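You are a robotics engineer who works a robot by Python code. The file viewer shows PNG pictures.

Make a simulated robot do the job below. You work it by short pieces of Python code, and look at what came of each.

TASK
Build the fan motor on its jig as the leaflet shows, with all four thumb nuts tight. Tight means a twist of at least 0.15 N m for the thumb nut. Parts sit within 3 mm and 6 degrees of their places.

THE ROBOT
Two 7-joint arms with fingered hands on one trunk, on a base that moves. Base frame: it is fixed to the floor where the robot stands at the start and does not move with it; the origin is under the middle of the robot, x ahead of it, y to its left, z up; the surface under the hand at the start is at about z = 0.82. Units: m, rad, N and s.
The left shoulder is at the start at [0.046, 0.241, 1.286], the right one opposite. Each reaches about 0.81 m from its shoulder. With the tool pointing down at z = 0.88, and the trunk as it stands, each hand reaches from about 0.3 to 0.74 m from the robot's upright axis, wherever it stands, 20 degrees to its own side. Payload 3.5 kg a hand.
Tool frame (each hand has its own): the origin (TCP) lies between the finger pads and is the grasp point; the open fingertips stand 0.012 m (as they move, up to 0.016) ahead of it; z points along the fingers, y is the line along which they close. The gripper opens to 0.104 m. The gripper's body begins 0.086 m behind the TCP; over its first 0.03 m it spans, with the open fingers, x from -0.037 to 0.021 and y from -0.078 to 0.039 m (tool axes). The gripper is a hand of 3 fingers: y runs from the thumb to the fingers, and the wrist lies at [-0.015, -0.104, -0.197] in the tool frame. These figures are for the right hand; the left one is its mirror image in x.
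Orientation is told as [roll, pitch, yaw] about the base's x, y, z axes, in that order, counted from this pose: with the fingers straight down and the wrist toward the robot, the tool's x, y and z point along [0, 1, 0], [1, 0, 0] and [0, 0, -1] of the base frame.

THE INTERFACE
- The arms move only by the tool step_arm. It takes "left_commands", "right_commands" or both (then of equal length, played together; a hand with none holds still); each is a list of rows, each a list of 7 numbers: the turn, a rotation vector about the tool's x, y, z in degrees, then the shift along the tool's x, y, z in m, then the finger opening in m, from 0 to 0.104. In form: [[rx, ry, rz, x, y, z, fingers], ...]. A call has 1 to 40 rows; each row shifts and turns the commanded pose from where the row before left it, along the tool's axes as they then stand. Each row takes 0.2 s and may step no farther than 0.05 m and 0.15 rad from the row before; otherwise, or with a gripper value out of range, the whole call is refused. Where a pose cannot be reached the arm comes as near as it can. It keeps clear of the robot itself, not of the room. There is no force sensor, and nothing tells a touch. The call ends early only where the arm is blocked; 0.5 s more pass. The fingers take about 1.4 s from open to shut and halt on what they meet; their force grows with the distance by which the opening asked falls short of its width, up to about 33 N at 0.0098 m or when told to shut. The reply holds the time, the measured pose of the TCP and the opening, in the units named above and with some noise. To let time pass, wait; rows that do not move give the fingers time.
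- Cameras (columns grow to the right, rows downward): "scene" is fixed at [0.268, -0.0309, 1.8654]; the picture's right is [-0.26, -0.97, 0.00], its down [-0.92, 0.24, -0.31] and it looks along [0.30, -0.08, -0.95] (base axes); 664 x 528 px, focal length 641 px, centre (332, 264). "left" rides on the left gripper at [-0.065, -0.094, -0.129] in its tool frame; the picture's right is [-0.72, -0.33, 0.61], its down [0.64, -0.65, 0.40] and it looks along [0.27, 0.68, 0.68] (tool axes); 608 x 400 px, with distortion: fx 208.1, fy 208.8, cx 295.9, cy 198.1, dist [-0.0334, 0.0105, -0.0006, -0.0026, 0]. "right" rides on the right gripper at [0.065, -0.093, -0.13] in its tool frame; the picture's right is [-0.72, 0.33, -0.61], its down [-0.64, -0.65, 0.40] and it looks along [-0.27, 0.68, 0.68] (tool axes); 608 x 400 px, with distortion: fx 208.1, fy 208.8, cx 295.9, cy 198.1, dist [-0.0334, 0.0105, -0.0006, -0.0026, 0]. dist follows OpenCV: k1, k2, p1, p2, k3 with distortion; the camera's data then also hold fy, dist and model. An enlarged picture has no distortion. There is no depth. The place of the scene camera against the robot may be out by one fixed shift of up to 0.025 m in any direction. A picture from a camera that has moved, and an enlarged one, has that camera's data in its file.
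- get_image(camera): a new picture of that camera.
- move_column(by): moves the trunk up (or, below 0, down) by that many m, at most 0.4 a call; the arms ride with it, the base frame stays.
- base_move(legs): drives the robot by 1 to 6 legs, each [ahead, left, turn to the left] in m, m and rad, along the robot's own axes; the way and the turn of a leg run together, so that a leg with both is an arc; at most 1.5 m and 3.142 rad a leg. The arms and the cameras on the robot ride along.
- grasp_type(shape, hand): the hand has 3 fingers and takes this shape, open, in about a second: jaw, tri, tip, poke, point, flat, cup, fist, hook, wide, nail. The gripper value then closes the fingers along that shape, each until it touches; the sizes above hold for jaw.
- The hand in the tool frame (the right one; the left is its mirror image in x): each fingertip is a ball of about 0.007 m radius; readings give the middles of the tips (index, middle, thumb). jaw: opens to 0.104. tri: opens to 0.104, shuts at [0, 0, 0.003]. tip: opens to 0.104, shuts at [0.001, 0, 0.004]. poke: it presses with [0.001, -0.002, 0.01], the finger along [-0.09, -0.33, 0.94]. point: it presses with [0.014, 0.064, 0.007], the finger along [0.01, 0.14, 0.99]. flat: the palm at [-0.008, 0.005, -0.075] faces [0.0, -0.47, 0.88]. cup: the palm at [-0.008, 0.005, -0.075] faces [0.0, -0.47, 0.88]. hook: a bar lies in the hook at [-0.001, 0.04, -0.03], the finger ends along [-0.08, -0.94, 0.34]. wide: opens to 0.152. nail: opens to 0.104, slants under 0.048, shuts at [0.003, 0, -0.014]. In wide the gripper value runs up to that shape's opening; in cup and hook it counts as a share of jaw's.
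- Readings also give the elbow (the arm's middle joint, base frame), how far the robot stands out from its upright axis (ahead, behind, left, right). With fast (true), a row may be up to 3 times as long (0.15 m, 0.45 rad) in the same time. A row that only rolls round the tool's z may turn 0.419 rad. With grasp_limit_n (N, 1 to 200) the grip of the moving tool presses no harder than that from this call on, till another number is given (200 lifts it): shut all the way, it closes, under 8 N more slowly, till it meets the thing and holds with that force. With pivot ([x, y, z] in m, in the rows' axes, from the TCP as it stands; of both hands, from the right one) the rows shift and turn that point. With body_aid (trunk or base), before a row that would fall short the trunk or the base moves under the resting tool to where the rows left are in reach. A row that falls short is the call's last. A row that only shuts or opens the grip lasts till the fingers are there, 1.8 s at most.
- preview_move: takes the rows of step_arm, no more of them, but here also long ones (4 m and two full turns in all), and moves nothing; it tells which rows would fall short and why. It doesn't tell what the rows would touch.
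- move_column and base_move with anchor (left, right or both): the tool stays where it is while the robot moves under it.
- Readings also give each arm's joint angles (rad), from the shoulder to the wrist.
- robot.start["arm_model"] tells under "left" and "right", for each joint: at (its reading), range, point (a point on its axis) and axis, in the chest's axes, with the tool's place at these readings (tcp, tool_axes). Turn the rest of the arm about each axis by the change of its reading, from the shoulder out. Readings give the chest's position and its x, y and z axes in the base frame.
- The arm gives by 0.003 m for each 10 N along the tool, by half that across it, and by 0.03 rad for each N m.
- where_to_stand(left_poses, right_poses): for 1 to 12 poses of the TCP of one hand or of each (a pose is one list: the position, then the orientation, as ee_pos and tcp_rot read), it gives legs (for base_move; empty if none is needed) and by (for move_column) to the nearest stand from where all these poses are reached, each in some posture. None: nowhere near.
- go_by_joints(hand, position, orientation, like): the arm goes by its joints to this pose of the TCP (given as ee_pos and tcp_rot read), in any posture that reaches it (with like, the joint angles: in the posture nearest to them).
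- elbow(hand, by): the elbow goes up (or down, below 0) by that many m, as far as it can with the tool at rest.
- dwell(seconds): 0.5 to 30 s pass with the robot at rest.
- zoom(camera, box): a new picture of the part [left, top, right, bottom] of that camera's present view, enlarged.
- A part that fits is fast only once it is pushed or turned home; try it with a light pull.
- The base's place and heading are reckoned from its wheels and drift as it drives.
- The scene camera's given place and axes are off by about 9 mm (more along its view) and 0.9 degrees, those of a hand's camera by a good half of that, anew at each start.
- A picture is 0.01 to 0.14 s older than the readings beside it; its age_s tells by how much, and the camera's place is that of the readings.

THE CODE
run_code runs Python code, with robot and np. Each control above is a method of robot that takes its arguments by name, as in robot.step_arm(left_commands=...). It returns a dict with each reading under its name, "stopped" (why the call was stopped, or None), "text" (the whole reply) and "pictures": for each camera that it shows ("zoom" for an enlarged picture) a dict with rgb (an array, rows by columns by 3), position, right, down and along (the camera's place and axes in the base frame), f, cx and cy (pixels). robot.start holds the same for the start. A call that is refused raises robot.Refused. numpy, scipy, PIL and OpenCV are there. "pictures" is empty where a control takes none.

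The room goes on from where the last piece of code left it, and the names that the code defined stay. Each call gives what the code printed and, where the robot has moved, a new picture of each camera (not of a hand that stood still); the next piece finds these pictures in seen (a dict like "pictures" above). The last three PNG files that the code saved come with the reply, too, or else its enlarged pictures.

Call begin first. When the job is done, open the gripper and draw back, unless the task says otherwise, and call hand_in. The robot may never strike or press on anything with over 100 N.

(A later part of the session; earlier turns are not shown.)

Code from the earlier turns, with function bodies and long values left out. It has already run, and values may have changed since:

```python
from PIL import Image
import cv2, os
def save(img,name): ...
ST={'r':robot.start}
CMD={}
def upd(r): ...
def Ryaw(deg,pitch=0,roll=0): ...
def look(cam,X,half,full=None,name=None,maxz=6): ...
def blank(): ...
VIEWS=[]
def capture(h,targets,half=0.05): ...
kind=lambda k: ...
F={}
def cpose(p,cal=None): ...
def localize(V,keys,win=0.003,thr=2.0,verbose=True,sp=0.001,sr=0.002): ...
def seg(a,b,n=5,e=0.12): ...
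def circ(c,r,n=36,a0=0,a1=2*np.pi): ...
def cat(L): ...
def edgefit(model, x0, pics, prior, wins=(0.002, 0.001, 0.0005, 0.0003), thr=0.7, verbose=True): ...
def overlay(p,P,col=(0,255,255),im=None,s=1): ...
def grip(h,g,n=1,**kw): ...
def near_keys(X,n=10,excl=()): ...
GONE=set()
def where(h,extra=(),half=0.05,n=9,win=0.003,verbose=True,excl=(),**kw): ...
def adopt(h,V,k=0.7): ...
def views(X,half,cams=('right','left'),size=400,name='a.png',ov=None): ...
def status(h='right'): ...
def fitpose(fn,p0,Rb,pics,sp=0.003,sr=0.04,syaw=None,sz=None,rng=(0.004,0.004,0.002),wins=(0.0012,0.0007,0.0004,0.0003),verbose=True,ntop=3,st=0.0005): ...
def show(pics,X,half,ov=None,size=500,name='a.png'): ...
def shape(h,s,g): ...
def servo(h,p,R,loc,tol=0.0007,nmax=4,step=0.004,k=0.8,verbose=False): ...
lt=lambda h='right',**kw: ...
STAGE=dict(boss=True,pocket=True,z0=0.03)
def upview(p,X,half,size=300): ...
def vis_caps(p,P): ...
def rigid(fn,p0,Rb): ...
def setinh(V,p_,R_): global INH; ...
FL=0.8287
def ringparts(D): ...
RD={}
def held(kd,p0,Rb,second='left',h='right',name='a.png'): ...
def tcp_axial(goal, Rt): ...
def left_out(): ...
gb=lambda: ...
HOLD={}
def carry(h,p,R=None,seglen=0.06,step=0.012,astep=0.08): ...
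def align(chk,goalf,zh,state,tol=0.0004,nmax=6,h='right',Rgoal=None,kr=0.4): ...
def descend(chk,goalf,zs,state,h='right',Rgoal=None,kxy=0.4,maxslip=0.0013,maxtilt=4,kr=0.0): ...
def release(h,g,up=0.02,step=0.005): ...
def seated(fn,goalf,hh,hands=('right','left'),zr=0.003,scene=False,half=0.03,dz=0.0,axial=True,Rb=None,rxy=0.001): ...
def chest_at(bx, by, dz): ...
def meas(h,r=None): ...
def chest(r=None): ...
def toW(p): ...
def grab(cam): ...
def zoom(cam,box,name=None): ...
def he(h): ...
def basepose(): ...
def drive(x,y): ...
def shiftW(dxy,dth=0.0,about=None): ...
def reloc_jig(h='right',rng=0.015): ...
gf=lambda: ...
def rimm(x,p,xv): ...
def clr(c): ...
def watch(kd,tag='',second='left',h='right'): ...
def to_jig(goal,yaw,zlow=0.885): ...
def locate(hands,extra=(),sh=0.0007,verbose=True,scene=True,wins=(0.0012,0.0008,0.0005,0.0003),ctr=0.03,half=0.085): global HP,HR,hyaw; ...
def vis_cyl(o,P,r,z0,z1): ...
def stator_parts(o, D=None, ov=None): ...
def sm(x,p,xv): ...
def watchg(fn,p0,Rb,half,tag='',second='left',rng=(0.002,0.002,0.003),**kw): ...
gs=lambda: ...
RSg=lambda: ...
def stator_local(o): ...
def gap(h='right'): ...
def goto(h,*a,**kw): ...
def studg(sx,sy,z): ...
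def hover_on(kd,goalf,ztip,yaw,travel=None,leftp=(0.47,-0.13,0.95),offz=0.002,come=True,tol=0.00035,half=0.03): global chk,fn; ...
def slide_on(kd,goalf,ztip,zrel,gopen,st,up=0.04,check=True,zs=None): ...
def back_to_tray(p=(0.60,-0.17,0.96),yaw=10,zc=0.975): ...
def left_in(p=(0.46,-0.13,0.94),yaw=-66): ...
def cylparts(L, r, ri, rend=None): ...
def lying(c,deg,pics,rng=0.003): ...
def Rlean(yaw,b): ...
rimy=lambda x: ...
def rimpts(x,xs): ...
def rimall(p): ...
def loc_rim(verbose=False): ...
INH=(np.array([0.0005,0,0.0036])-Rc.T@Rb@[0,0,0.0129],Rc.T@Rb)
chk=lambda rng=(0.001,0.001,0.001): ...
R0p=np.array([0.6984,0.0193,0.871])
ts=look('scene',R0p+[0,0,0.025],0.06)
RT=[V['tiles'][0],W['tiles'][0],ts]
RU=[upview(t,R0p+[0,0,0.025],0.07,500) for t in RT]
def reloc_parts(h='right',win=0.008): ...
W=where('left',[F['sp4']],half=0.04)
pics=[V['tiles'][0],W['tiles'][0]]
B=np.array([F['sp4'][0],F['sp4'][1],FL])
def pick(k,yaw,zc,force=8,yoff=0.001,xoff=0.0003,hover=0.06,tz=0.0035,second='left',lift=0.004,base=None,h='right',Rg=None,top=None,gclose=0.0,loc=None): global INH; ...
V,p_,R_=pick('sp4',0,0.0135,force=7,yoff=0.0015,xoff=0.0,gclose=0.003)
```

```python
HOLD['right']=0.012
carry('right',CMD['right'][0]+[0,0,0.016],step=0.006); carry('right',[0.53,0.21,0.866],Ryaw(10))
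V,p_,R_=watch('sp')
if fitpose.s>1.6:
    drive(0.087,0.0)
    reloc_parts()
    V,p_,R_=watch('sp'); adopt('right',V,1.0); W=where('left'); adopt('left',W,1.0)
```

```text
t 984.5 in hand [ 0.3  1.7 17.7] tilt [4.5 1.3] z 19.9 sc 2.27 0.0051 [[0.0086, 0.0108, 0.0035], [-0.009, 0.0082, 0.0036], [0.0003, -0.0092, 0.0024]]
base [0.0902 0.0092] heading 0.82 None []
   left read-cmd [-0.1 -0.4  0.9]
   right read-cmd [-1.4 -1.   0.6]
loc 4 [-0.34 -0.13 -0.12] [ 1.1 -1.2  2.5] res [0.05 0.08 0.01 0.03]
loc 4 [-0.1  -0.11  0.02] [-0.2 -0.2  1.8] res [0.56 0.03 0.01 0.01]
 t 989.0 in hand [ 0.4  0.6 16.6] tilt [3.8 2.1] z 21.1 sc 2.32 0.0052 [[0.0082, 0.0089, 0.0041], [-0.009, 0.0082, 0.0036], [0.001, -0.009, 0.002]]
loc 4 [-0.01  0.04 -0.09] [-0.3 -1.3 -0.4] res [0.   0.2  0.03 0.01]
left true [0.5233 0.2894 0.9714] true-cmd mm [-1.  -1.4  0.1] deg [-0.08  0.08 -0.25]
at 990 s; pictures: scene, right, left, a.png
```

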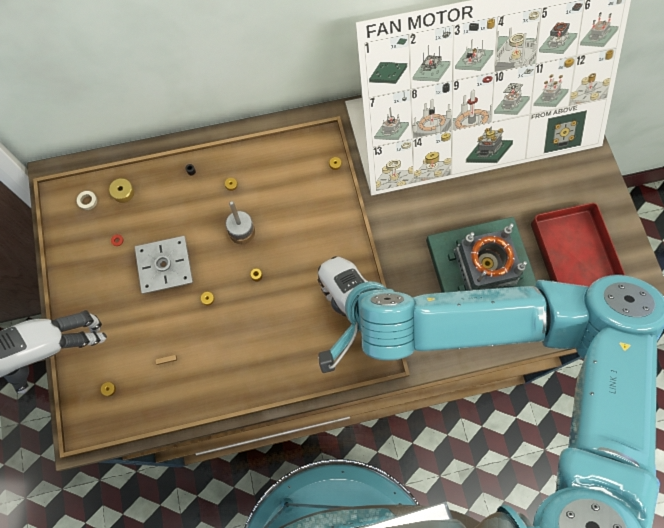

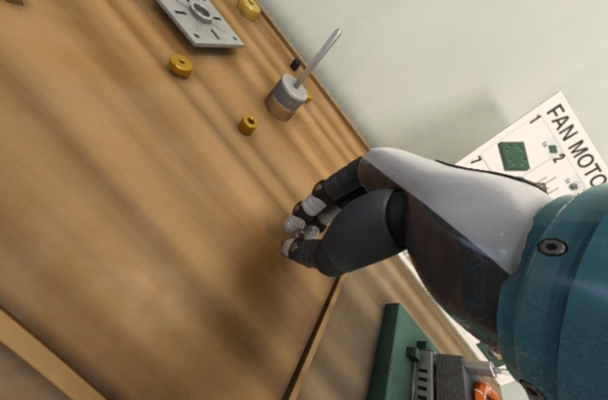

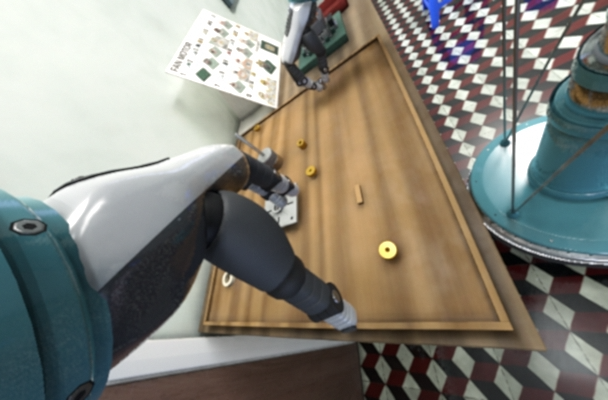

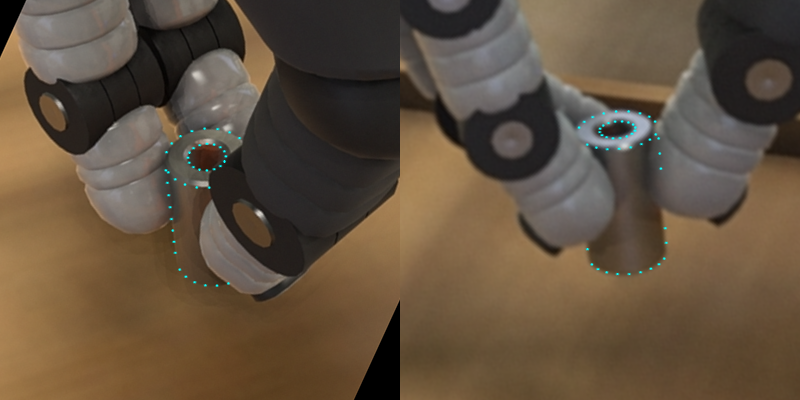

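```python
g4=studg(-1,1,0.0493)
pt,Rt=tcp_axial(g4()+[0,0,0.0587],Ryaw(10))
carry('right',[0.51,-0.22,0.885],Rt); carry('right',[0.50,-0.24,pt[2]],Rt); carry('right',pt,Rt)
reloc_jig(rng=0.008)
left_in((0.47,-0.10,0.95))
st=hover_on('sp',g4,0.0427,10,come=False)
```

```text
coarse [-1.5 -1.5 -0. ]
  fine [ 0.1 -0.4 -0.5] -0.10 deg [(146, 167)]
  fine [ 0.1 -0.  -0.6] -0.02 deg [(148, 170)]
  part-goal [ 1.02 -0.8  58.11] tilt [ 0.  -2.5]  slip [0.3 1.1 1. ] sc 2.19 H [ 0.6 -0.5] 88.5 t-c [1.1 0.7 0.3]
  part-goal [-0.41  0.68 48.5 ] tilt [ 0.8 -1.4]  slip [ 0.2 -0.3  0. ] sc 2.41 H [ 0.6 -0.5] 88.5 t-c [0.7 1.4 0.2]
  part-goal [-0.51  0.76 44.68] tilt [ 0.5 -1.1]  slip [ 0.2 -0.  -0.3] sc 2.28 H [ 0.6 -0.5] 88.4 t-c [ 0.6  1.8 -0.1]
  part-goal [ 0.86  0.26 44.51] tilt [ 0.5 -1.1]  slip [ 0.1 -0.1  0. ] sc 2.23 H [ 0.6 -0.5] 88.5 t-c [ 1.7  1.5 -0.3]
  part-goal [-0.1   0.12 44.5 ] tilt [ 0.1 -0.4]  slip [-0.1 -0.   0. ] sc 2.34 H [ 0.6 -0.5] 88.4 t-c [ 1.2  1.7 -0.5]
at 1007 s; pictures: scene, right, left, a.png
```

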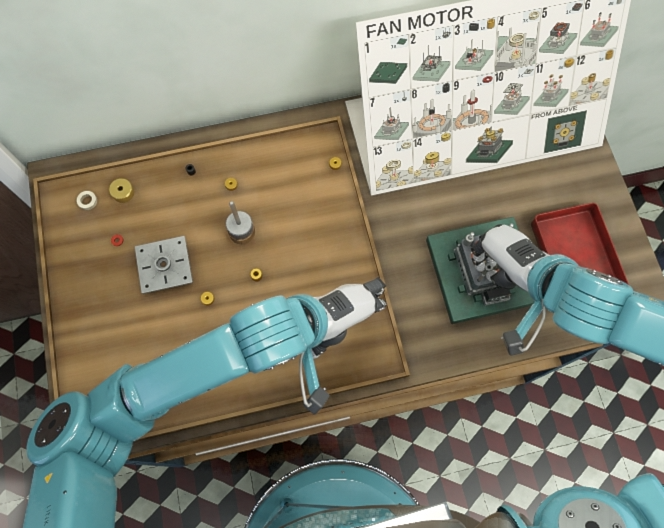

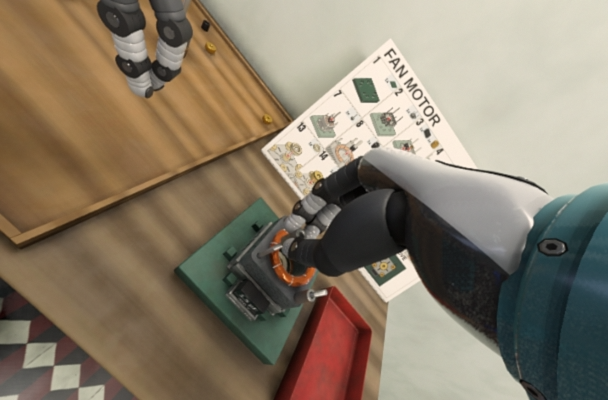

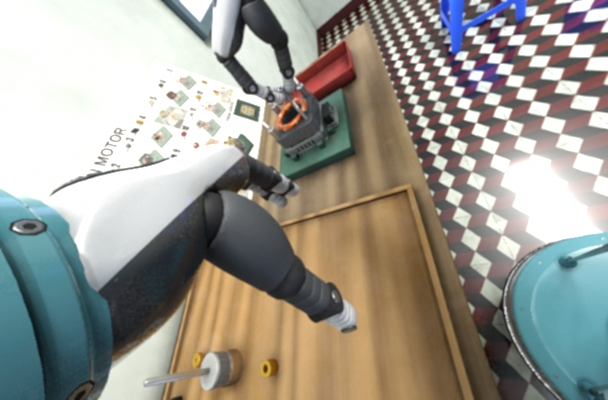

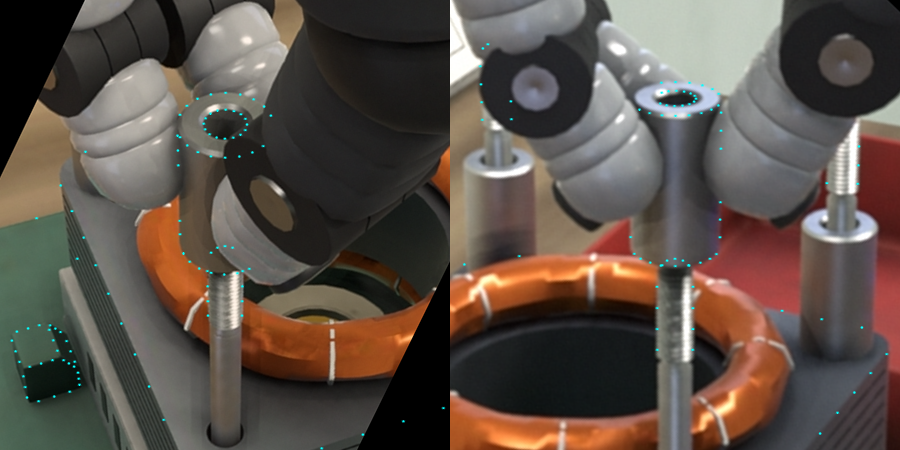

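```python
st=slide_on('sp',g4,0.0427,0.016,0.022,st)
a=np.array(Image.open('a.png'))
ROT=[0.0202,0.0204,0.004,0.080,0.0022,0.024]
def rotor_parts(o,D=None,stub=0):
    rt,rs,r,h,rtip,L=ROT if D is None else D; a=np.arctan2(o[1],o[0]); n=np.array([-np.sin(a),np.cos(a),0])
    out=[circ([0,0,0],rt,16,a+np.pi-1.45,a+np.pi-0.3),circ([0,0,0],rt,16,a+np.pi+0.3,a+np.pi+1.45)][:2]
    out=[circ([0,0,0],rt,7,a+np.pi-1.45,a+np.pi-0.35),circ([0,0,0],rt,7,a+np.pi+0.35,a+np.pi+1.45),circ([0,0,0],rt,12,a-1.3,a+1.3),circ([0,0,0],r,6,a-1.3,a+1.3),circ([0,0,h],rtip,8)]
    for s in (-1,1):
        out+=[seg(s*r*n+[0,0,0.003],s*r*n+[0,0,h-0.006],16,0.0),seg(s*rs*n+[0,0,-L+0.002],s*rs*n+[0,0,-0.002],7,0.0)]
    if stub: out.append(circ([0,0,-L],rs-0.0002,12,a-1.3,a+1.3))
    return out
def rm(x,p,xv):
    c=np.array([x[6],x[7],x[8]]); P,Tn=cat(rotor_parts(cpose(p)[0]-c,x[:6])); ok=vis_caps(p,cat(rotor_parts(cpose(p)[0]-xv[6:9],xv[:6]))[0]+xv[6:9]); return (P+c)[ok],Tn[ok]
x=edgefit(rm,ROT+list(R0p),RT,[0.0005,0.0005,0.0003,0.001,0.0005,1e-6,0.001,0.001,0.001],wins=(0.001,0.0006,0.0004,0.0003)); print(x); ROT=list(x[:6]); R0p=x[6:9]
save(np.hstack([a]+[cv2.resize(overlay(RU[0],rm(x,RU[0],x)[0]),(450,450))]),'a.png')
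```

```text
part-goal [ 0.52  0.94 41.87] tilt [ 0.2 -0.6]  slip [0.2 0.5 0.2] sc 2.21 H [ 0.6 -0.5] 88.5 t-c [ 1.3  2.3 -0.1]
  part-goal [ 0.62  0.33 39.39] tilt [-1.1  1. ]  slip [-0.6  0.2  0.4] sc 2.36 H [ 0.6 -0.5] 88.5 t-c [ 1.2  2.7 -0. ]
  part-goal [-0.01 -0.69 36.99] tilt [-0.2  1.7]  slip [-0.  -0.7 -0.4] sc 2.55 H [ 0.6 -0.5] 88.5 t-c [ 1.5  1.9 -0.6]
  part-goal [-0.06 -0.73 31.47] tilt [0.3 1.5]  slip [ 0.1 -0.1  0. ] sc 2.59 H [ 0.5 -0.5] 88.5 t-c [ 1.5  1.5 -0.8]
  part-goal [ 0.46 -0.73 23.56] tilt [0.6 1.1]  slip [0.1 0.1 0.1] sc 2.43 H [ 0.4 -0.5] 88.5 t-c [ 1.9  1.1 -0.8]
  part-goal [-0.3  -0.28 15.82] tilt [0.8 2.7]  slip [ 0.2 -0.1  0.1] sc 1.56 H [ 0.3 -0.6] 88.4 t-c [ 1.4  1.  -0.9]
seated [ 0.23 -0.29  0.04] tilt [ 0.5 -0.2] sc 2.30 H [ 0.2 -0.5] 88.4
fit pts [(82, 86), (20, 21), (79, 86)] med mm 0.096
[0.0203 0.0209 0.0038 0.0793 0.0022 0.024  0.6986 0.0194 0.8711]
at 1019 s; pictures: scene, right, a.png
```

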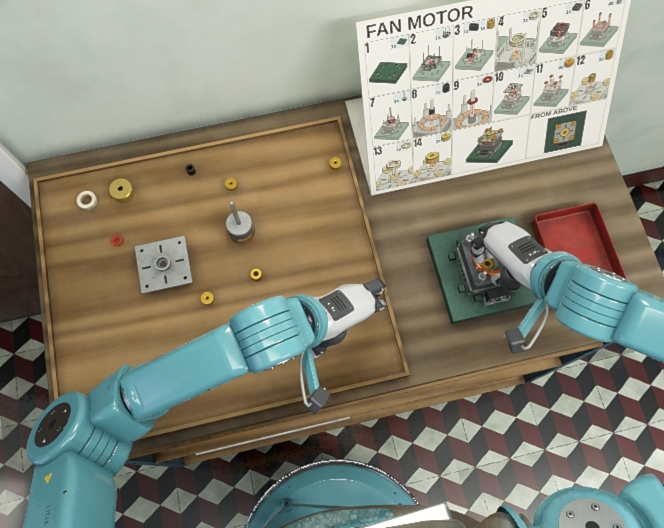

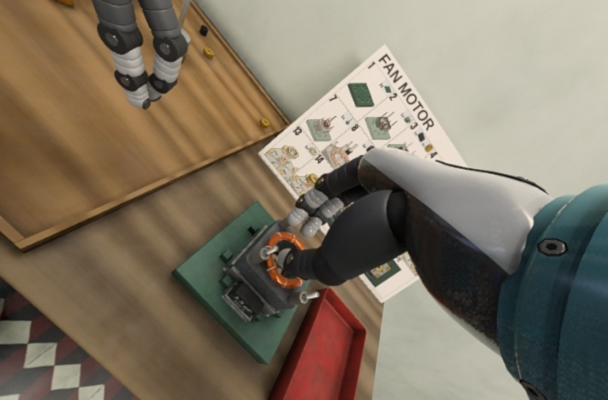

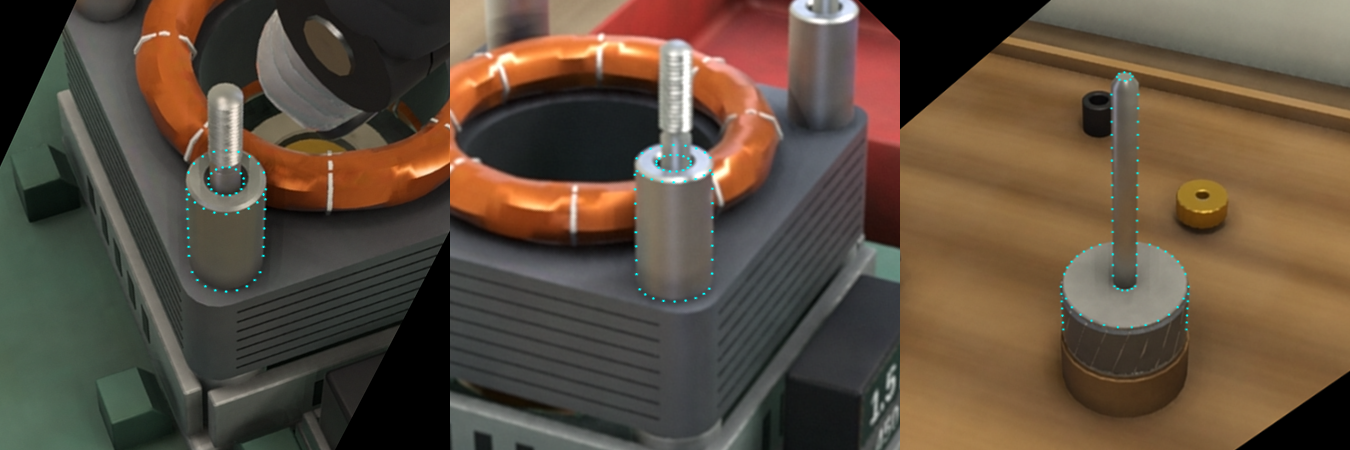

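```python
back_to_tray((0.60,-0.1,1.0),15,zc=1.0); goto('left',[0.53,0.27,0.96],Ryaw(-52),verbose=False)
grip('right',0.022,3)
Rg=Ryaw(15); Pg=R0p+[0,0,0.055]-Rg@[0.0,0.002,0.0035]
goto('right',[Pg[0],Pg[1],0.99],Rg,verbose=False); goto('right',[Pg[0],Pg[1],0.97],step=0.01,verbose=False)
V=servo('right',np.array([Pg[0],Pg[1],0.967]),Rg,lt(),tol=0.0008,k=0.7)
V=servo('right',Pg,Rg,lt(),tol=0.0006,nmax=4,k=0.5,step=0.006)
grip('right',0.0005,3,grasp_limit_n=20); upd(robot.dwell(seconds=1)); status()
goto('right',Pg+[0,0,0.005],step=0.002); status()
rp=lambda o: rotor_parts(o,stub=1)
def wrot(p0,Rb,tag=''):
    c=p0+[0,0,0.02]
    V=where('right',[c],half=0.06,verbose=False); pics=[V['tiles'][0],where('left',[c],half=0.06,verbose=False)['tiles'][0]]
    p_,R_=fitpose(rp,p0,Rb,pics,rng=(0.003,0.003,0.004),syaw=1e-4,sr=0.03,verbose=False); setinh(V,p_,R_)
    print(tag,'t',ST['r']['clock'],'pos',((p_-R0p)*1000).round(1),'tilt',np.degrees(R_[:2,2]).round(1),'pinch pt',((INH[0]+INH[1]@[0,0,0.055])*1000).round(1),'sc %.2f'%fitpose.s,ST['r']['right_fingertips'])
    show(pics,c,0.065,fitpose.ov,size=500); return V,p_,R_
V,p_,R_=wrot(R0p+[0,0,0.004],np.eye(3)); upd(robot.dwell(seconds=6)); V,p_,R_=wrot(p_,R_)
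```

```text
servo err [-0.7  1.9 -0.3] rot 0.23
  servo err [ 0.2  0.8 -0.2] rot 0.21
  servo err [0.  0.1 0.3] rot 0.25
chest [0.1385, 0.0131, 1.2058] q [1.384, 0.199, -1.349, 1.321, 0.74, -1.211, 0.897] grip 0.0 [[0.0081, 0.0015, 0.0027], [-0.0091, 0.0009, 0.0025], [0.0007, -0.0014, 0.0008]] []
right at [0.6971 0.0172 0.9351] err mm [ 0.5 -1.8  0.5] rot err deg [0.06 0.01 0.03] grip 0.0 t 1038.6
chest [0.1386, 0.0131, 1.2058] q [1.391, 0.199, -1.344, 1.326, 0.747, -1.222, 0.895] grip 0.0 [[0.007, -0.0013, 0.0021], [-0.0082, 0.0008, 0.0008], [0.0005, -0.0007, 0.0011]] ["right joints allow a turn about the tool's z of: [1.222, -1.222]"]
 t 1039.6 pos [3.1 0.7 0.8] tilt [1.5 1.4] pinch pt [0.5 6.8 8.8] sc 1.99 [[0.0083, -0.0032, 0.0017], [-0.009, 0.0026, 0.0022], [0.0005, 0.0011, 0.0008]]
 t 1053.8 pos [3.3 1.7 3.2] tilt [2.5 1.3] pinch pt [ 1.  10.6  5.5] sc 1.97 [[0.0076, -0.0042, 0.002], [-0.0107, -0.0068, -0.0012], [0.0004, 0.0057, -0.0006]]
at 1061 s; pictures: scene, right, left, a.png
```

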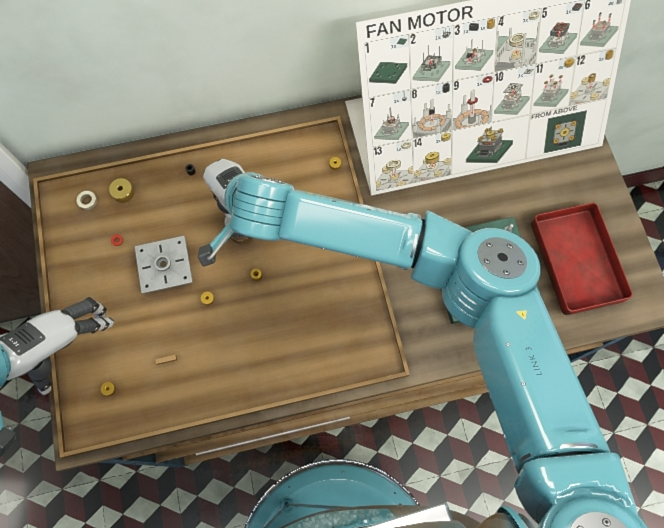

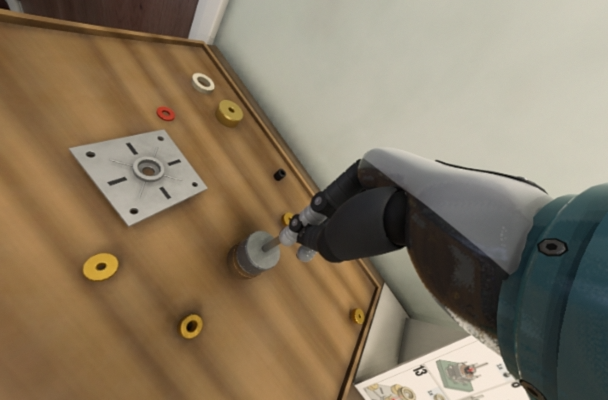

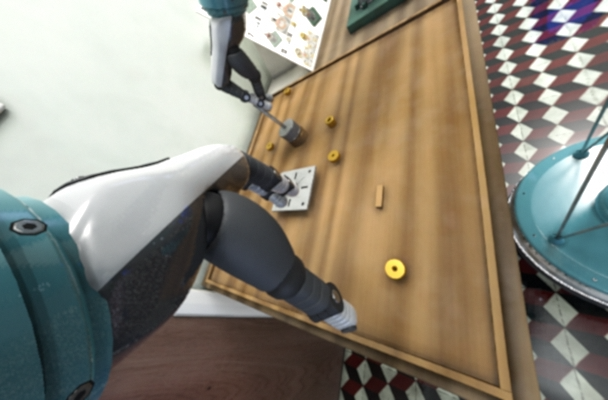

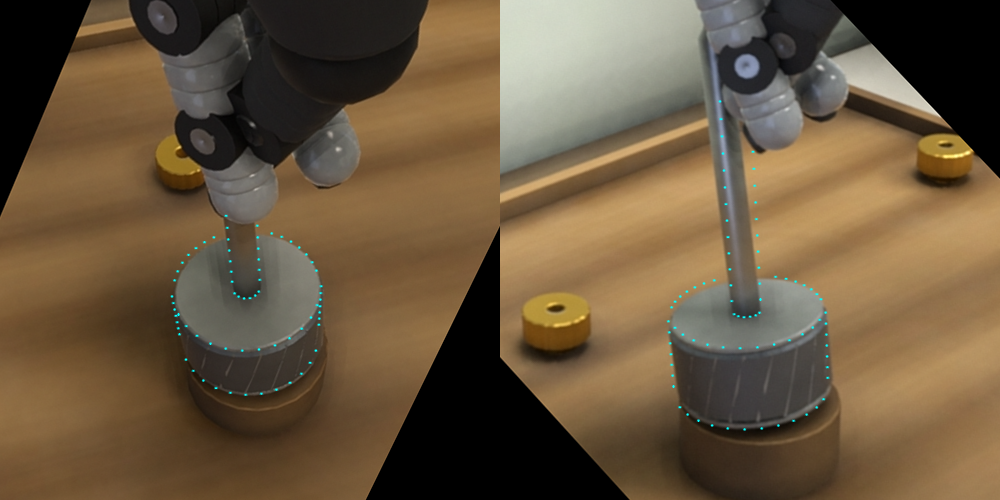

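```python
p,R,_=CMD['right']; r=goto('right',p+R@[0,-0.011,0.004],g=0.005,n=2,grasp_limit_n=4); upd(robot.dwell(seconds=1)); status()
c=R0p+[0,0,0.02]
V=where('right',[c],half=0.07,verbose=False); pics=[V['tiles'][0],where('left',[c],half=0.07,verbose=False)['tiles'][0]]
m=rigid(rp,R0p,np.eye(3)); show(pics,c,0.07,lambda u:m(np.zeros(6),u,np.zeros(6))[0],size=600);
```

```text
right at [0.6874 0.0138 0.9326] err mm [ 1.4 -2.3  2. ] rot err deg [ 0.1  -0.15  0.09] grip 0.0012 t 1063.5
chest [0.1383, 0.0126, 1.2064] q [1.375, 0.229, -1.346, 1.393, 0.73, -1.241, 0.927] grip 0.0028 [[0.0081, 0.0046, 0.002], [-0.0105, -0.0025, -0.0026], [0.0015, 0.0078, -0.0031]] []
at 1066 s; pictures: scene, right, a.png
```

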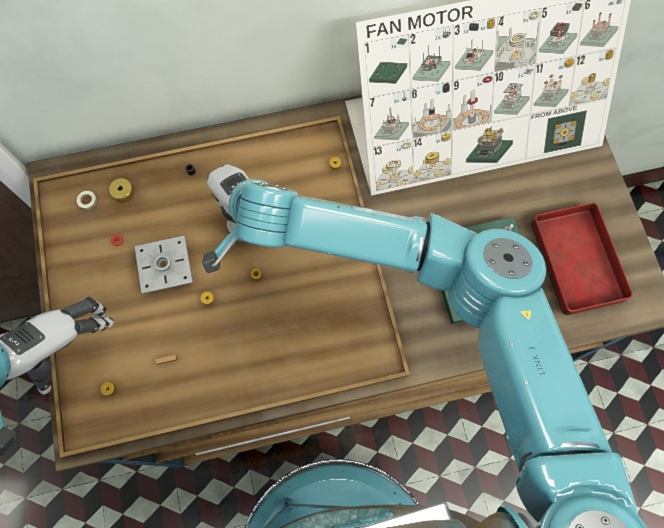

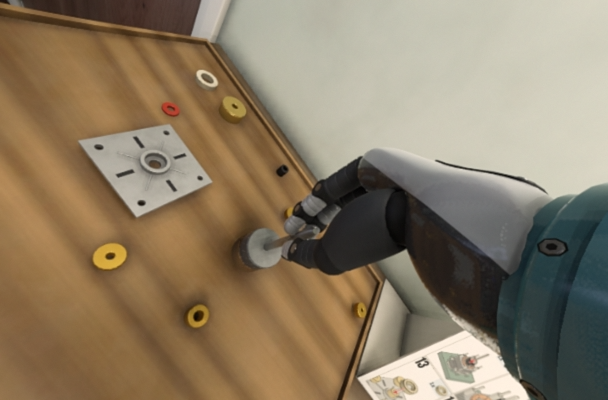

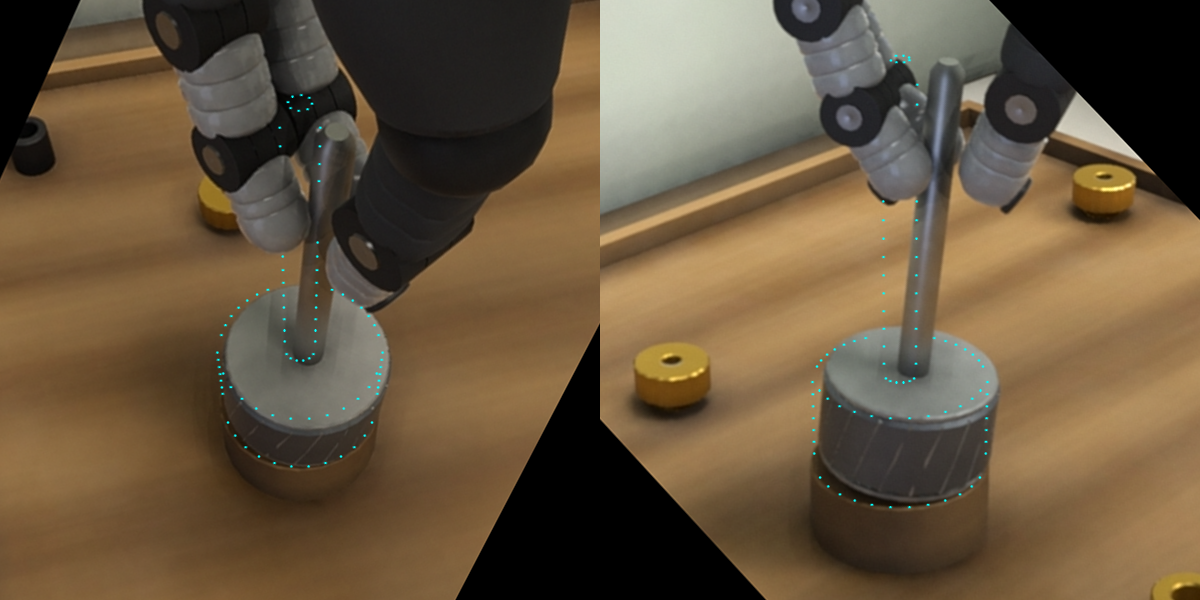

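```python
p,R,_=CMD['right']; r=goto('right',p+R@[0,0.008,0.0],g=0.012,n=2); r=goto('right',p+R@[0,0.011,0.0],g=0.03,n=2); upd(robot.dwell(seconds=1.5)); status()
V,p_,R_=wrot(R0p,np.eye(3))
```

```text
right at [0.6932 0.017  0.9318] err mm [-0.5 -1.2  1.2] rot err deg [ 0.2  -0.07  0.14] grip 0.0116 t 1067.0
right at [0.6988 0.0177 0.931 ] err mm [ 2.2 -1.2  0.4] rot err deg [0.14 0.16 0.03] grip 0.027 t 1067.7
chest [0.1387, 0.0139, 1.2065] q [1.381, 0.199, -1.34, 1.321, 0.738, -1.215, 0.892] grip 0.0274 [[0.0086, 0.0223, 0.004], [-0.0087, 0.0223, 0.0035], [-0.0006, -0.0239, 0.0029]] []
 t 1070.2 pos [-0.4 -0.3 -0.4] tilt [-0.  -0.1] pinch pt [0.1 1.5 5.5] sc 2.17 [[0.0086, 0.0223, 0.004], [-0.0087, 0.0223, 0.0035], [-0.0006, -0.0239, 0.0029]]
at 1070 s; pictures: scene, right, a.png
```

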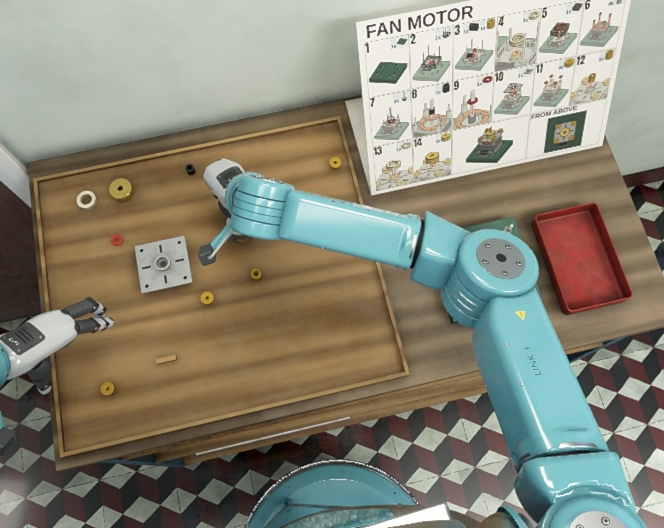

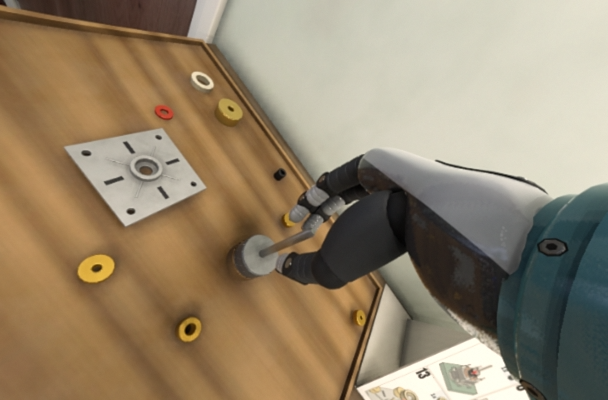

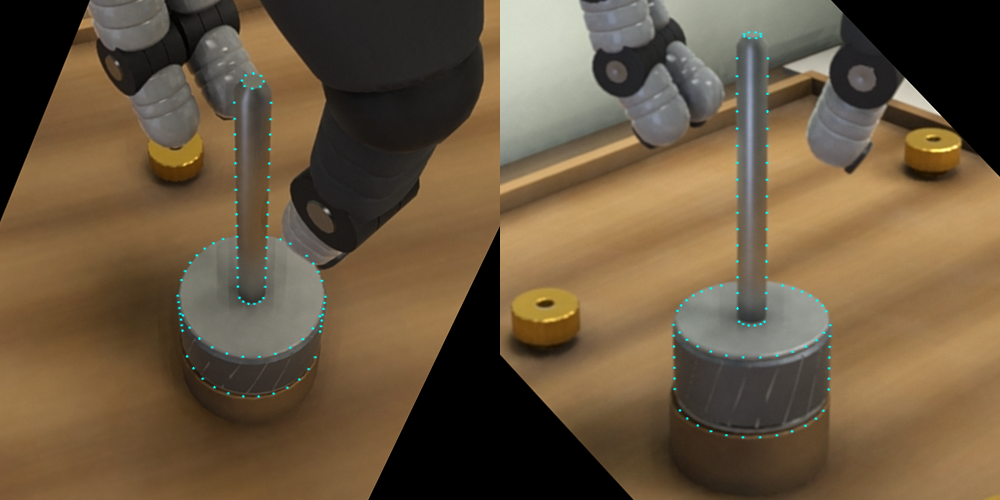

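```python
R0p=p_.copy(); R0p[2]=0.8711
goto('right',CMD['right'][0]+[0,0,0.055],step=0.01,verbose=False)
shape('right','tip',0.02)
Pg=R0p+[0,0,0.061]-Rg@[0.0005,0.0,0.0035]
V=servo('right',np.array([Pg[0],Pg[1],0.967]),Rg,lt(),tol=0.0008,k=0.7)
V=servo('right',Pg,Rg,lt(),tol=0.0005,nmax=5,k=0.5,step=0.006)
grip('right',0.003,3,grasp_limit_n=10); upd(robot.dwell(seconds=0.5)); status()
goto('right',Pg+[0,0,0.005],step=0.002); status()
def wrot(p0,Rb,tag='',rng=(0.002,0.002,0.004)):
    c=p0+[0,0,0.02]
    V=where('right',[c],half=0.06,verbose=False); pics=[V['tiles'][0],where('left',[c],half=0.06,verbose=False)['tiles'][0]]
    p_,R_=fitpose(rp,p0,Rb,pics,rng=rng,syaw=1e-4,sr=0.03,verbose=False); setinh(V,p_,R_)
    print(tag,'t',ST['r']['clock'],'pos',((p_-R0p)*1000).round(1),'tilt',np.degrees(R_[:2,2]).round(1),'pinch pt',((INH[0]+INH[1]@[0,0,0.061])*1000).round(1),'sc %.2f'%fitpose.s,ST['r']['right_fingertips'])
    show(pics,c,0.065,fitpose.ov,size=500); return V,p_,R_
V,p_,R_=wrot(R0p+[0,0,0.003],np.eye(3))
```

```text
tip 0.02 [[-0.0003, 0.0168, 0.0041], [-0.0088, -0.0036, -0.047], [-0.0002, -0.018, 0.0029]]
  servo err [-0.7  0.6  0.9] rot 0.20
  servo err [-1.  -0.5 -0.2] rot 0.19
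  servo err [0.2 0.3 0.3] rot 0.33
  servo err [0.5 0.2 1.1] rot 0.33
  servo err [0.5 0.2 0.1] rot 0.34
  servo err [0.4 0.1 0.1] rot 0.43
chest [0.1388, 0.0139, 1.2062] q [1.395, 0.19, -1.34, 1.309, 0.749, -1.223, 0.881] grip 0.0079 [[0.0009, 0.0081, 0.003], [-0.0089, -0.002, -0.0591], [0.0004, -0.0099, 0.0023]] []
right at [0.7002 0.0166 0.9393] err mm [ 1.9 -2.  -1.3] rot err deg [-0.49  0.05  0.09] grip 0.0079 t 1088.0
chest [0.139, 0.0139, 1.2062] q [1.4, 0.19, -1.335, 1.312, 0.754, -1.232, 0.88] grip 0.0079 [[0.0009, 0.0081, 0.003], [-0.0089, -0.002, -0.0591], [0.0004, -0.0099, 0.0023]] ["right joints allow a turn about the tool's z of: [1.222, -1.222]"]
 t 1089.0 pos [ 0.3 -0.1  3.6] tilt [0.1 0.1] pinch pt [ 0.8 -0.3  3.5] sc 2.34 [[0.0009, 0.0081, 0.003], [-0.0089, -0.002, -0.0591], [0.0004, -0.0099, 0.0023]]
at 1089 s; pictures: scene, right, a.png
```

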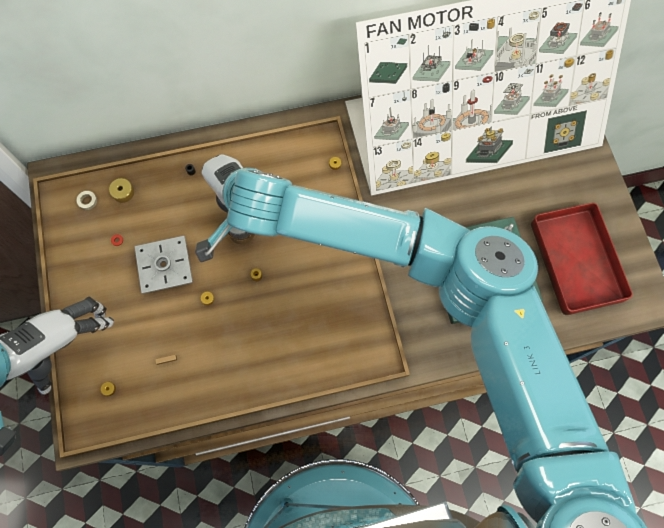

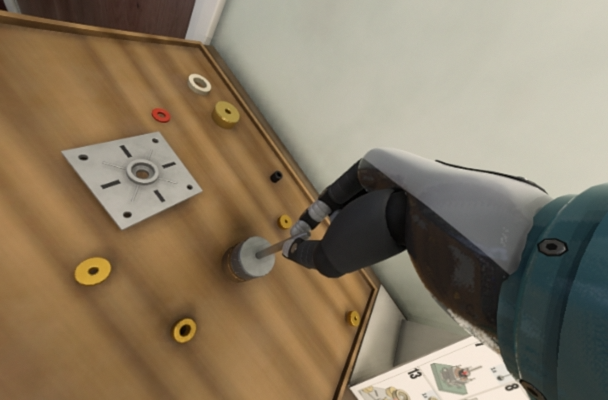

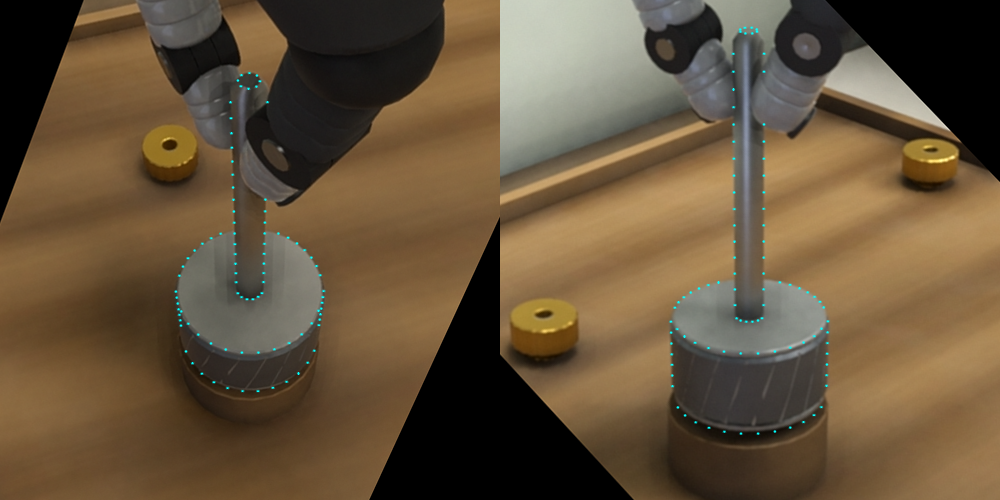

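```python
upd(robot.dwell(seconds=12)); V,p_,R_=wrot(p_,R_)
for i in range(3):
    goto('right',CMD['right'][0]+[0,0,0.006],verbose=False); goto('right',CMD['right'][0]+[0,0,-0.006],verbose=False)
V,p_,R_=wrot(p_,R_)
upd(robot.dwell(seconds=12)); V,p_,R_=wrot(p_,R_)
```

```text
t 1102.0 pos [0.5 0.3 1.3] tilt [0.4 0.4] pinch pt [1.3 0.4 5.7] sc 2.25 [[0.0023, 0.0086, 0.0041], [-0.0089, -0.002, -0.0591], [0.0, -0.0089, 0.0017]]
 t 1107.1 pos [ 0.   0.2 -0.5] tilt [0. 0.] pinch pt [1.  0.5 9.3] sc 2.17 [[0.0018, 0.01, 0.0041], [-0.0085, -0.0019, -0.0587], [0.0003, -0.0084, 0.0025]]
 t 1120.2 pos [-0.1  0.3 -0.3] tilt [-0.1 -0.1] pinch pt [1.1 0.1 8.6] sc 2.17 [[0.0018, 0.01, 0.0041], [-0.0082, -0.0031, -0.0532], [0.0008, -0.0103, 0.0033]]
at 1120 s; pictures: scene, right, a.png
```

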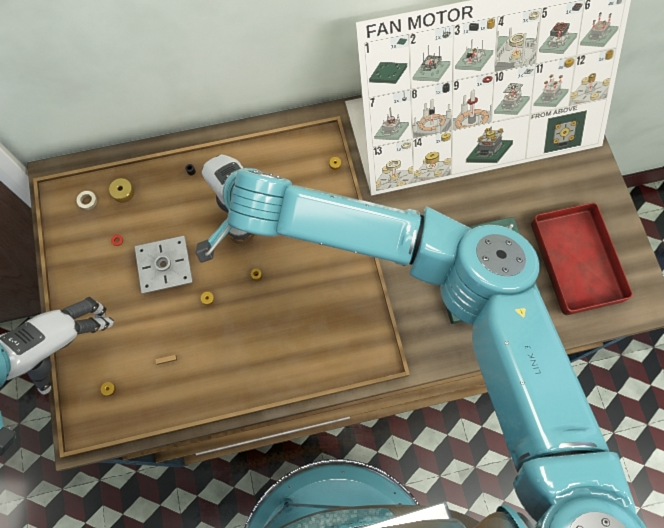

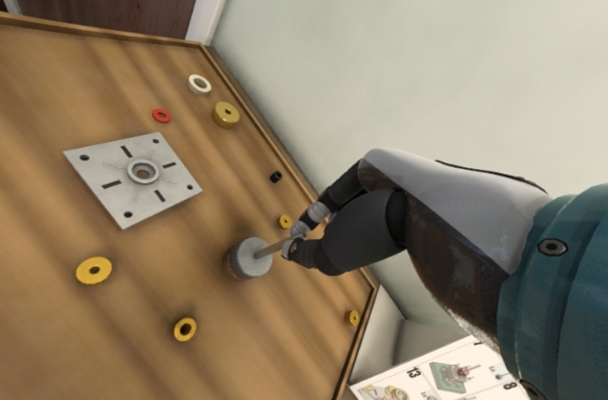

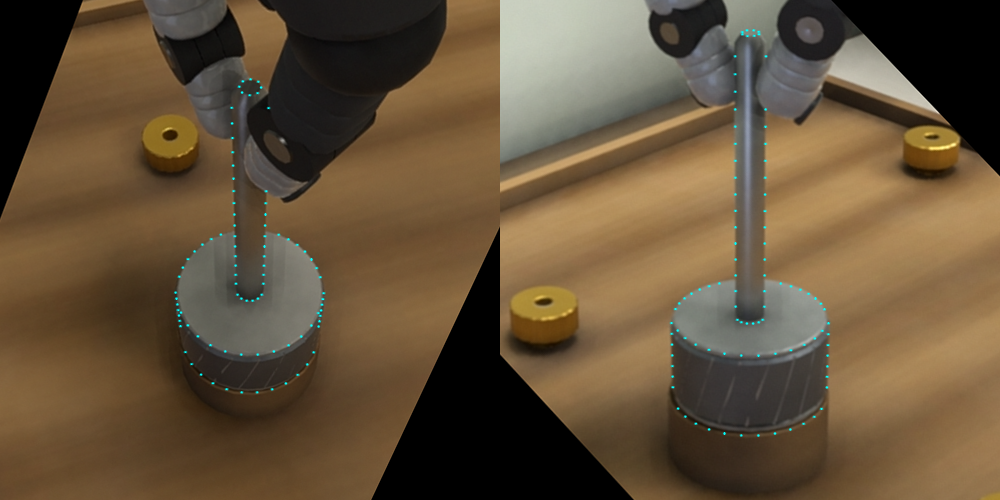

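```python
status()
blank()
```

```text
chest [0.1381, 0.0133, 1.2045] q [1.414, 0.197, -1.349, 1.321, 0.766, -1.23, 0.89] grip 0.0038 [[0.0018, 0.01, 0.0041], [-0.0082, -0.0031, -0.0532], [0.0008, -0.0103, 0.0033]] []
at 1120 s; pictures: a.png
```

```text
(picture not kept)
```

```python
print(RD); print(F); print(GONE, HOLD, STAGE.keys())
blank()
```

```text
{'bush': array([0.0153, 0.0088, 0.0089, 0.0043, 0.0088, 0.0088, 0.    ]), 'felt': array([0.0085, 0.0159, 0.0161, 0.0095, 0.0158, 0.0155, 0.    ]), 'sp': array([0.0214, 0.0059, 0.0061, 0.0027, 0.006 , 0.0059, 0.    ]), 'sleeve': array([0.0153, 0.0072, 0.0078, 0.0041, 0.0072, 0.0071, 0.    ]), 'red': array([0.0032, 0.0099, 0.0101, 0.0041, 0.0099, 0.0097, 0.    ]), 'nut': array([0.0127, 0.0101, 0.0104, 0.0026, 0.0104, 0.01  , 0.004 ]), 'hub': array([0.0188, 0.019 , 0.0187, 0.0044, 0.019 , 0.019 , 0.    ])}
{'bushA': array([0.5302, 0.0053, 0.8446]), 'bushB': array([0.6165, 0.0127, 0.8445]), 'nut1': array([0.5981, 0.0971, 0.8413]), 'nut2': array([0.7854, 0.0181, 0.8415]), 'nut3': array([ 0.7779, -0.1636,  0.841 ]), 'nut4': array([0.4965, 0.2728, 0.8408]), 'sp1': array([ 0.6493, -0.0677,  0.85  ]), 'sp2': array([ 0.756 , -0.0858,  0.8499]), 'sp3': array([ 0.7543, -0.1283,  0.85  ]), 'sp4': array([0.6106, 0.3294, 0.8496]), 'felt1': array([ 0.7096, -0.1407,  0.8372]), 'felt2': array([0.8214, 0.2608, 0.8367]), 'hub': array([0.8204, 0.1994, 0.8475]), 'red': array([0.7375, 0.2232, 0.8318]), 'sleeve': array([0.8305, 0.0797, 0.8439]), 'sh0': array([ 0.5514, -0.1018,  0.8625]), 'sh1': array([ 0.5233, -0.0467,  0.8625]), 'sh2': array([ 0.4682, -0.0748,  0.8626]), 'sh3': array([ 0.4963, -0.1299,  0.8626]), 'ph0': array([0.702 , 0.1836, 0.8472]), 'ph1': array([0.6402, 0.1855, 0.8472]), 'ph2': array([0.6382, 0.1237, 0.8472]), 'ph3':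 array([0.7001, 0.1218, 0.8471])}
{'sh1', 'sp4', 'sp2', 'sh2', 'sh3', 'sp3', 'bushA', 'sp1', 'sh0', 'felt1'} {} dict_keys(['boss', 'pocket', 'z0', 'walls', 'boxes', 'more'])
at 1120 s; pictures: a.png
```

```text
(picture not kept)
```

```python
V,p_,R_=wrot(R0p,np.eye(3),'now')
```

```text
now t 1121.2 pos [-0.1  0.3 -0.3] tilt [-0.  -0.1] pinch pt [1.1 0.2 8.6] sc 2.19 [[0.0018, 0.01, 0.0041], [-0.0082, -0.0031, -0.0532], [0.0008, -0.0103, 0.0033]]
at 1121 s; pictures: scene, a.png
```

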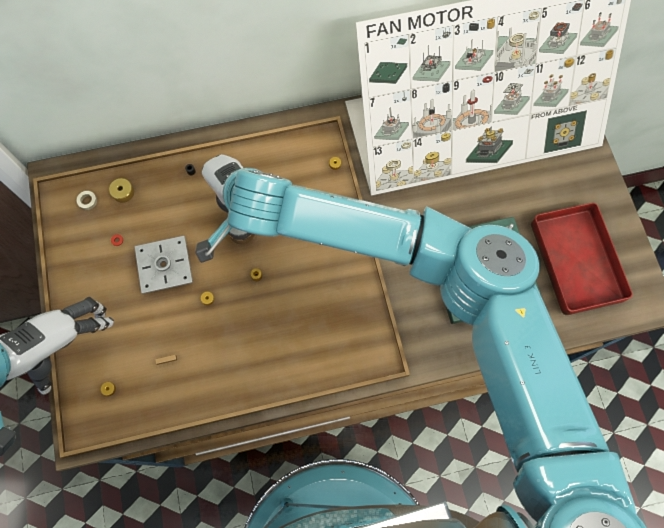

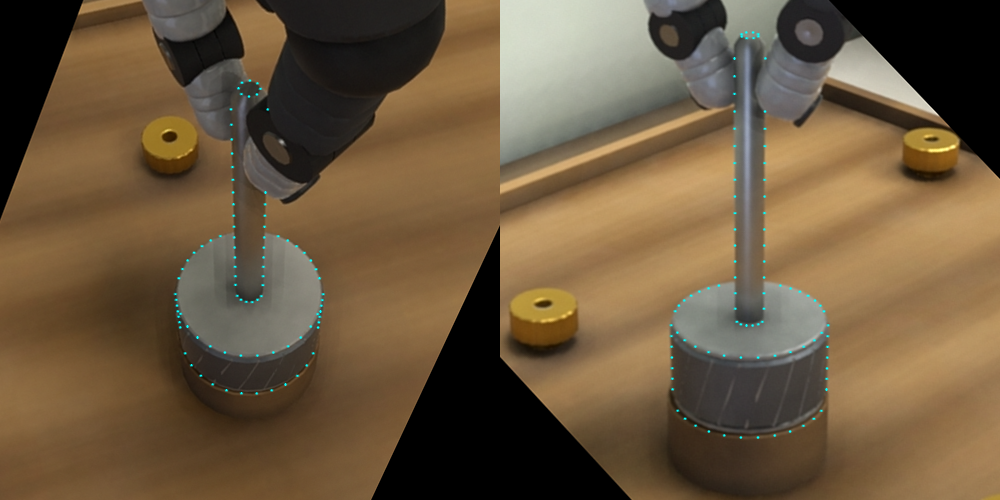

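```python
grip('right',0.02,3); upd(robot.dwell(seconds=0.7))
Rg=Ryaw(15); Pg=R0p+[0,0.0003,0.059]-Rg@[0.0013,0.0,0.0037]
V=servo('right',Pg,Rg,lt(),tol=0.0005,nmax=5,k=0.6)
grip('right',0.010,2); upd(robot.dwell(seconds=0.5)); print(ST['r']['right_fingertips'])
grip('right',0.0012,3,grasp_limit_n=22); upd(robot.dwell(seconds=1)); print(ST['r']['right_grip_width'],ST['r']['right_fingertips'])
V,p_,R_=wrot(R0p,np.eye(3),'closed')
goto('right',CMD['right'][0]+[0,0,0.007],step=0.004,verbose=False); upd(robot.dwell(seconds=1))
V,p_,R_=wrot(R0p+[0,0,0.006],np.eye(3),'lift')
upd(robot.dwell(seconds=10))
V,p_,R_=wrot(p_,np.eye(3),'10 s')
```

```text
servo err [-0.5  0.2 -0. ] rot 0.53
  servo err [ 0.5  0.2 -0. ] rot 0.18
[[0.0007, 0.0127, 0.0039], [-0.0088, -0.0036, -0.0468], [-0.0002, -0.0125, 0.0025]]
0.0001 [[0.0021, 0.0035, 0.0028], [-0.0091, -0.0036, -0.057], [-0.0027, -0.0031, 0.0025]]
closed t 1131.0 pos [-0.7  2.6  0.4] tilt [0.1 1.2] pinch pt [ 5.2 -0.2  1.2] sc 1.74 [[0.0021, 0.0035, 0.0028], [-0.009, -0.0028, -0.0597], [-0.0027, -0.0031, 0.0025]]
lift t 1133.6 pos [-0.9  2.1  1.2] tilt [-0.3  0.2] pinch pt [ 4.8 -0.9  7.2] sc 1.74 [[0.0021, 0.0035, 0.0028], [-0.009, -0.0028, -0.0597], [-0.0027, -0.0031, 0.0025]]
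10 s t 1144.7 pos [-1.4  2.5  1.7] tilt [-1.5  1.7] pinch pt [ 7.2 -2.2  6.8] sc 1.93 [[0.0021, 0.0035, 0.0028], [-0.009, -0.0028, -0.0597], [-0.0027, -0.0031, 0.0025]]
at 1145 s; pictures: scene, right, a.png
```

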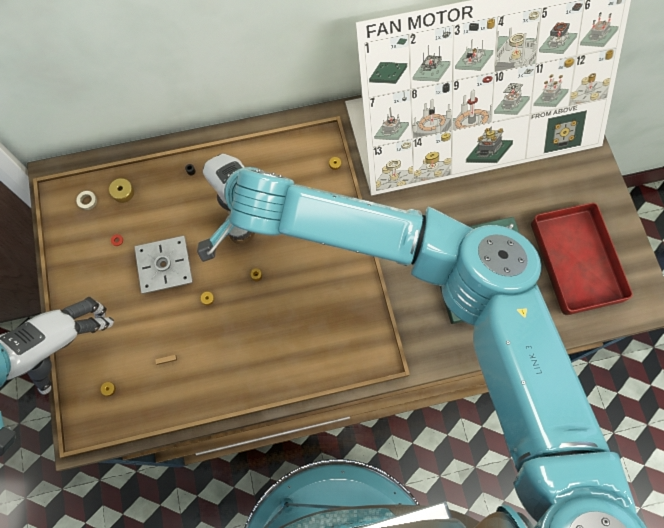

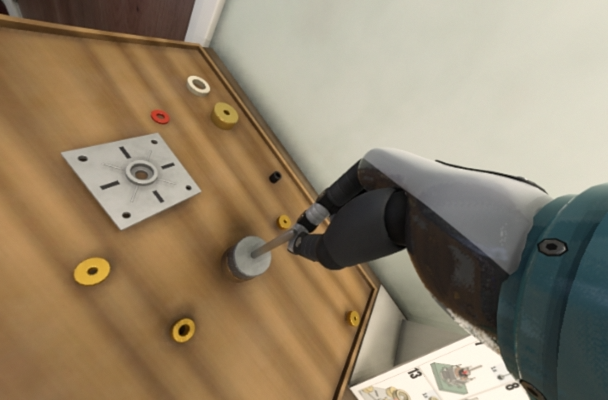

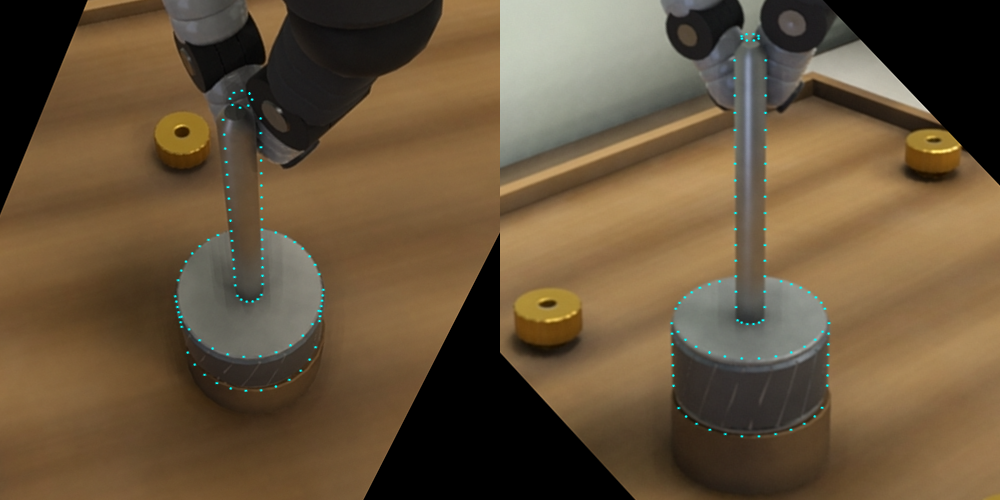

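```python
grip('right',0.008,2,grasp_limit_n=10); grip('right',0.025,3); upd(robot.dwell(seconds=1))
V,p_,R_=wrot(R0p,np.eye(3),'open')
goto('right',CMD['right'][0]+[0,0,0.06],step=0.012,verbose=False)
for s in ('nail',):
    shape('right',s,0.02)
    for g in (0.012,0.008,0.004):
        grip('right',g,3); upd(robot.dwell(seconds=0.5)); print(g,ST['r']['right_grip_width'],ST['r']['right_fingertips'])
c=CMD['right'][0]+[0,0,0.02]
us=views(c,0.05,size=600)
```

```text
open t 1149.4 pos [ 0.3  0.9 -0.3] tilt [-0.1 -0. ] pinch pt [2.8 0.1 8.7] sc 2.23 [[0.0004, 0.0194, 0.0043], [-0.0079, -0.005, -0.0484], [-0.0004, -0.0202, 0.0027]]
nail 0.0202 [[0.0023, 0.0171, -0.0143], [-0.009, -0.0037, -0.047], [0.0024, -0.0172, -0.0147]]
0.012 0.0122 [[0.0026, 0.0134, -0.0132], [-0.009, -0.0037, -0.047], [0.0026, -0.0131, -0.0153]]
0.008 0.0082 [[0.003, 0.0118, -0.0123], [-0.009, -0.0037, -0.047], [0.0026, -0.0126, -0.0148]]
0.004 0.0038 [[0.0037, 0.0088, -0.0135], [-0.009, -0.0037, -0.047], [0.0034, -0.0101, -0.015]]
at 1162 s; pictures: scene, right, a.png
```

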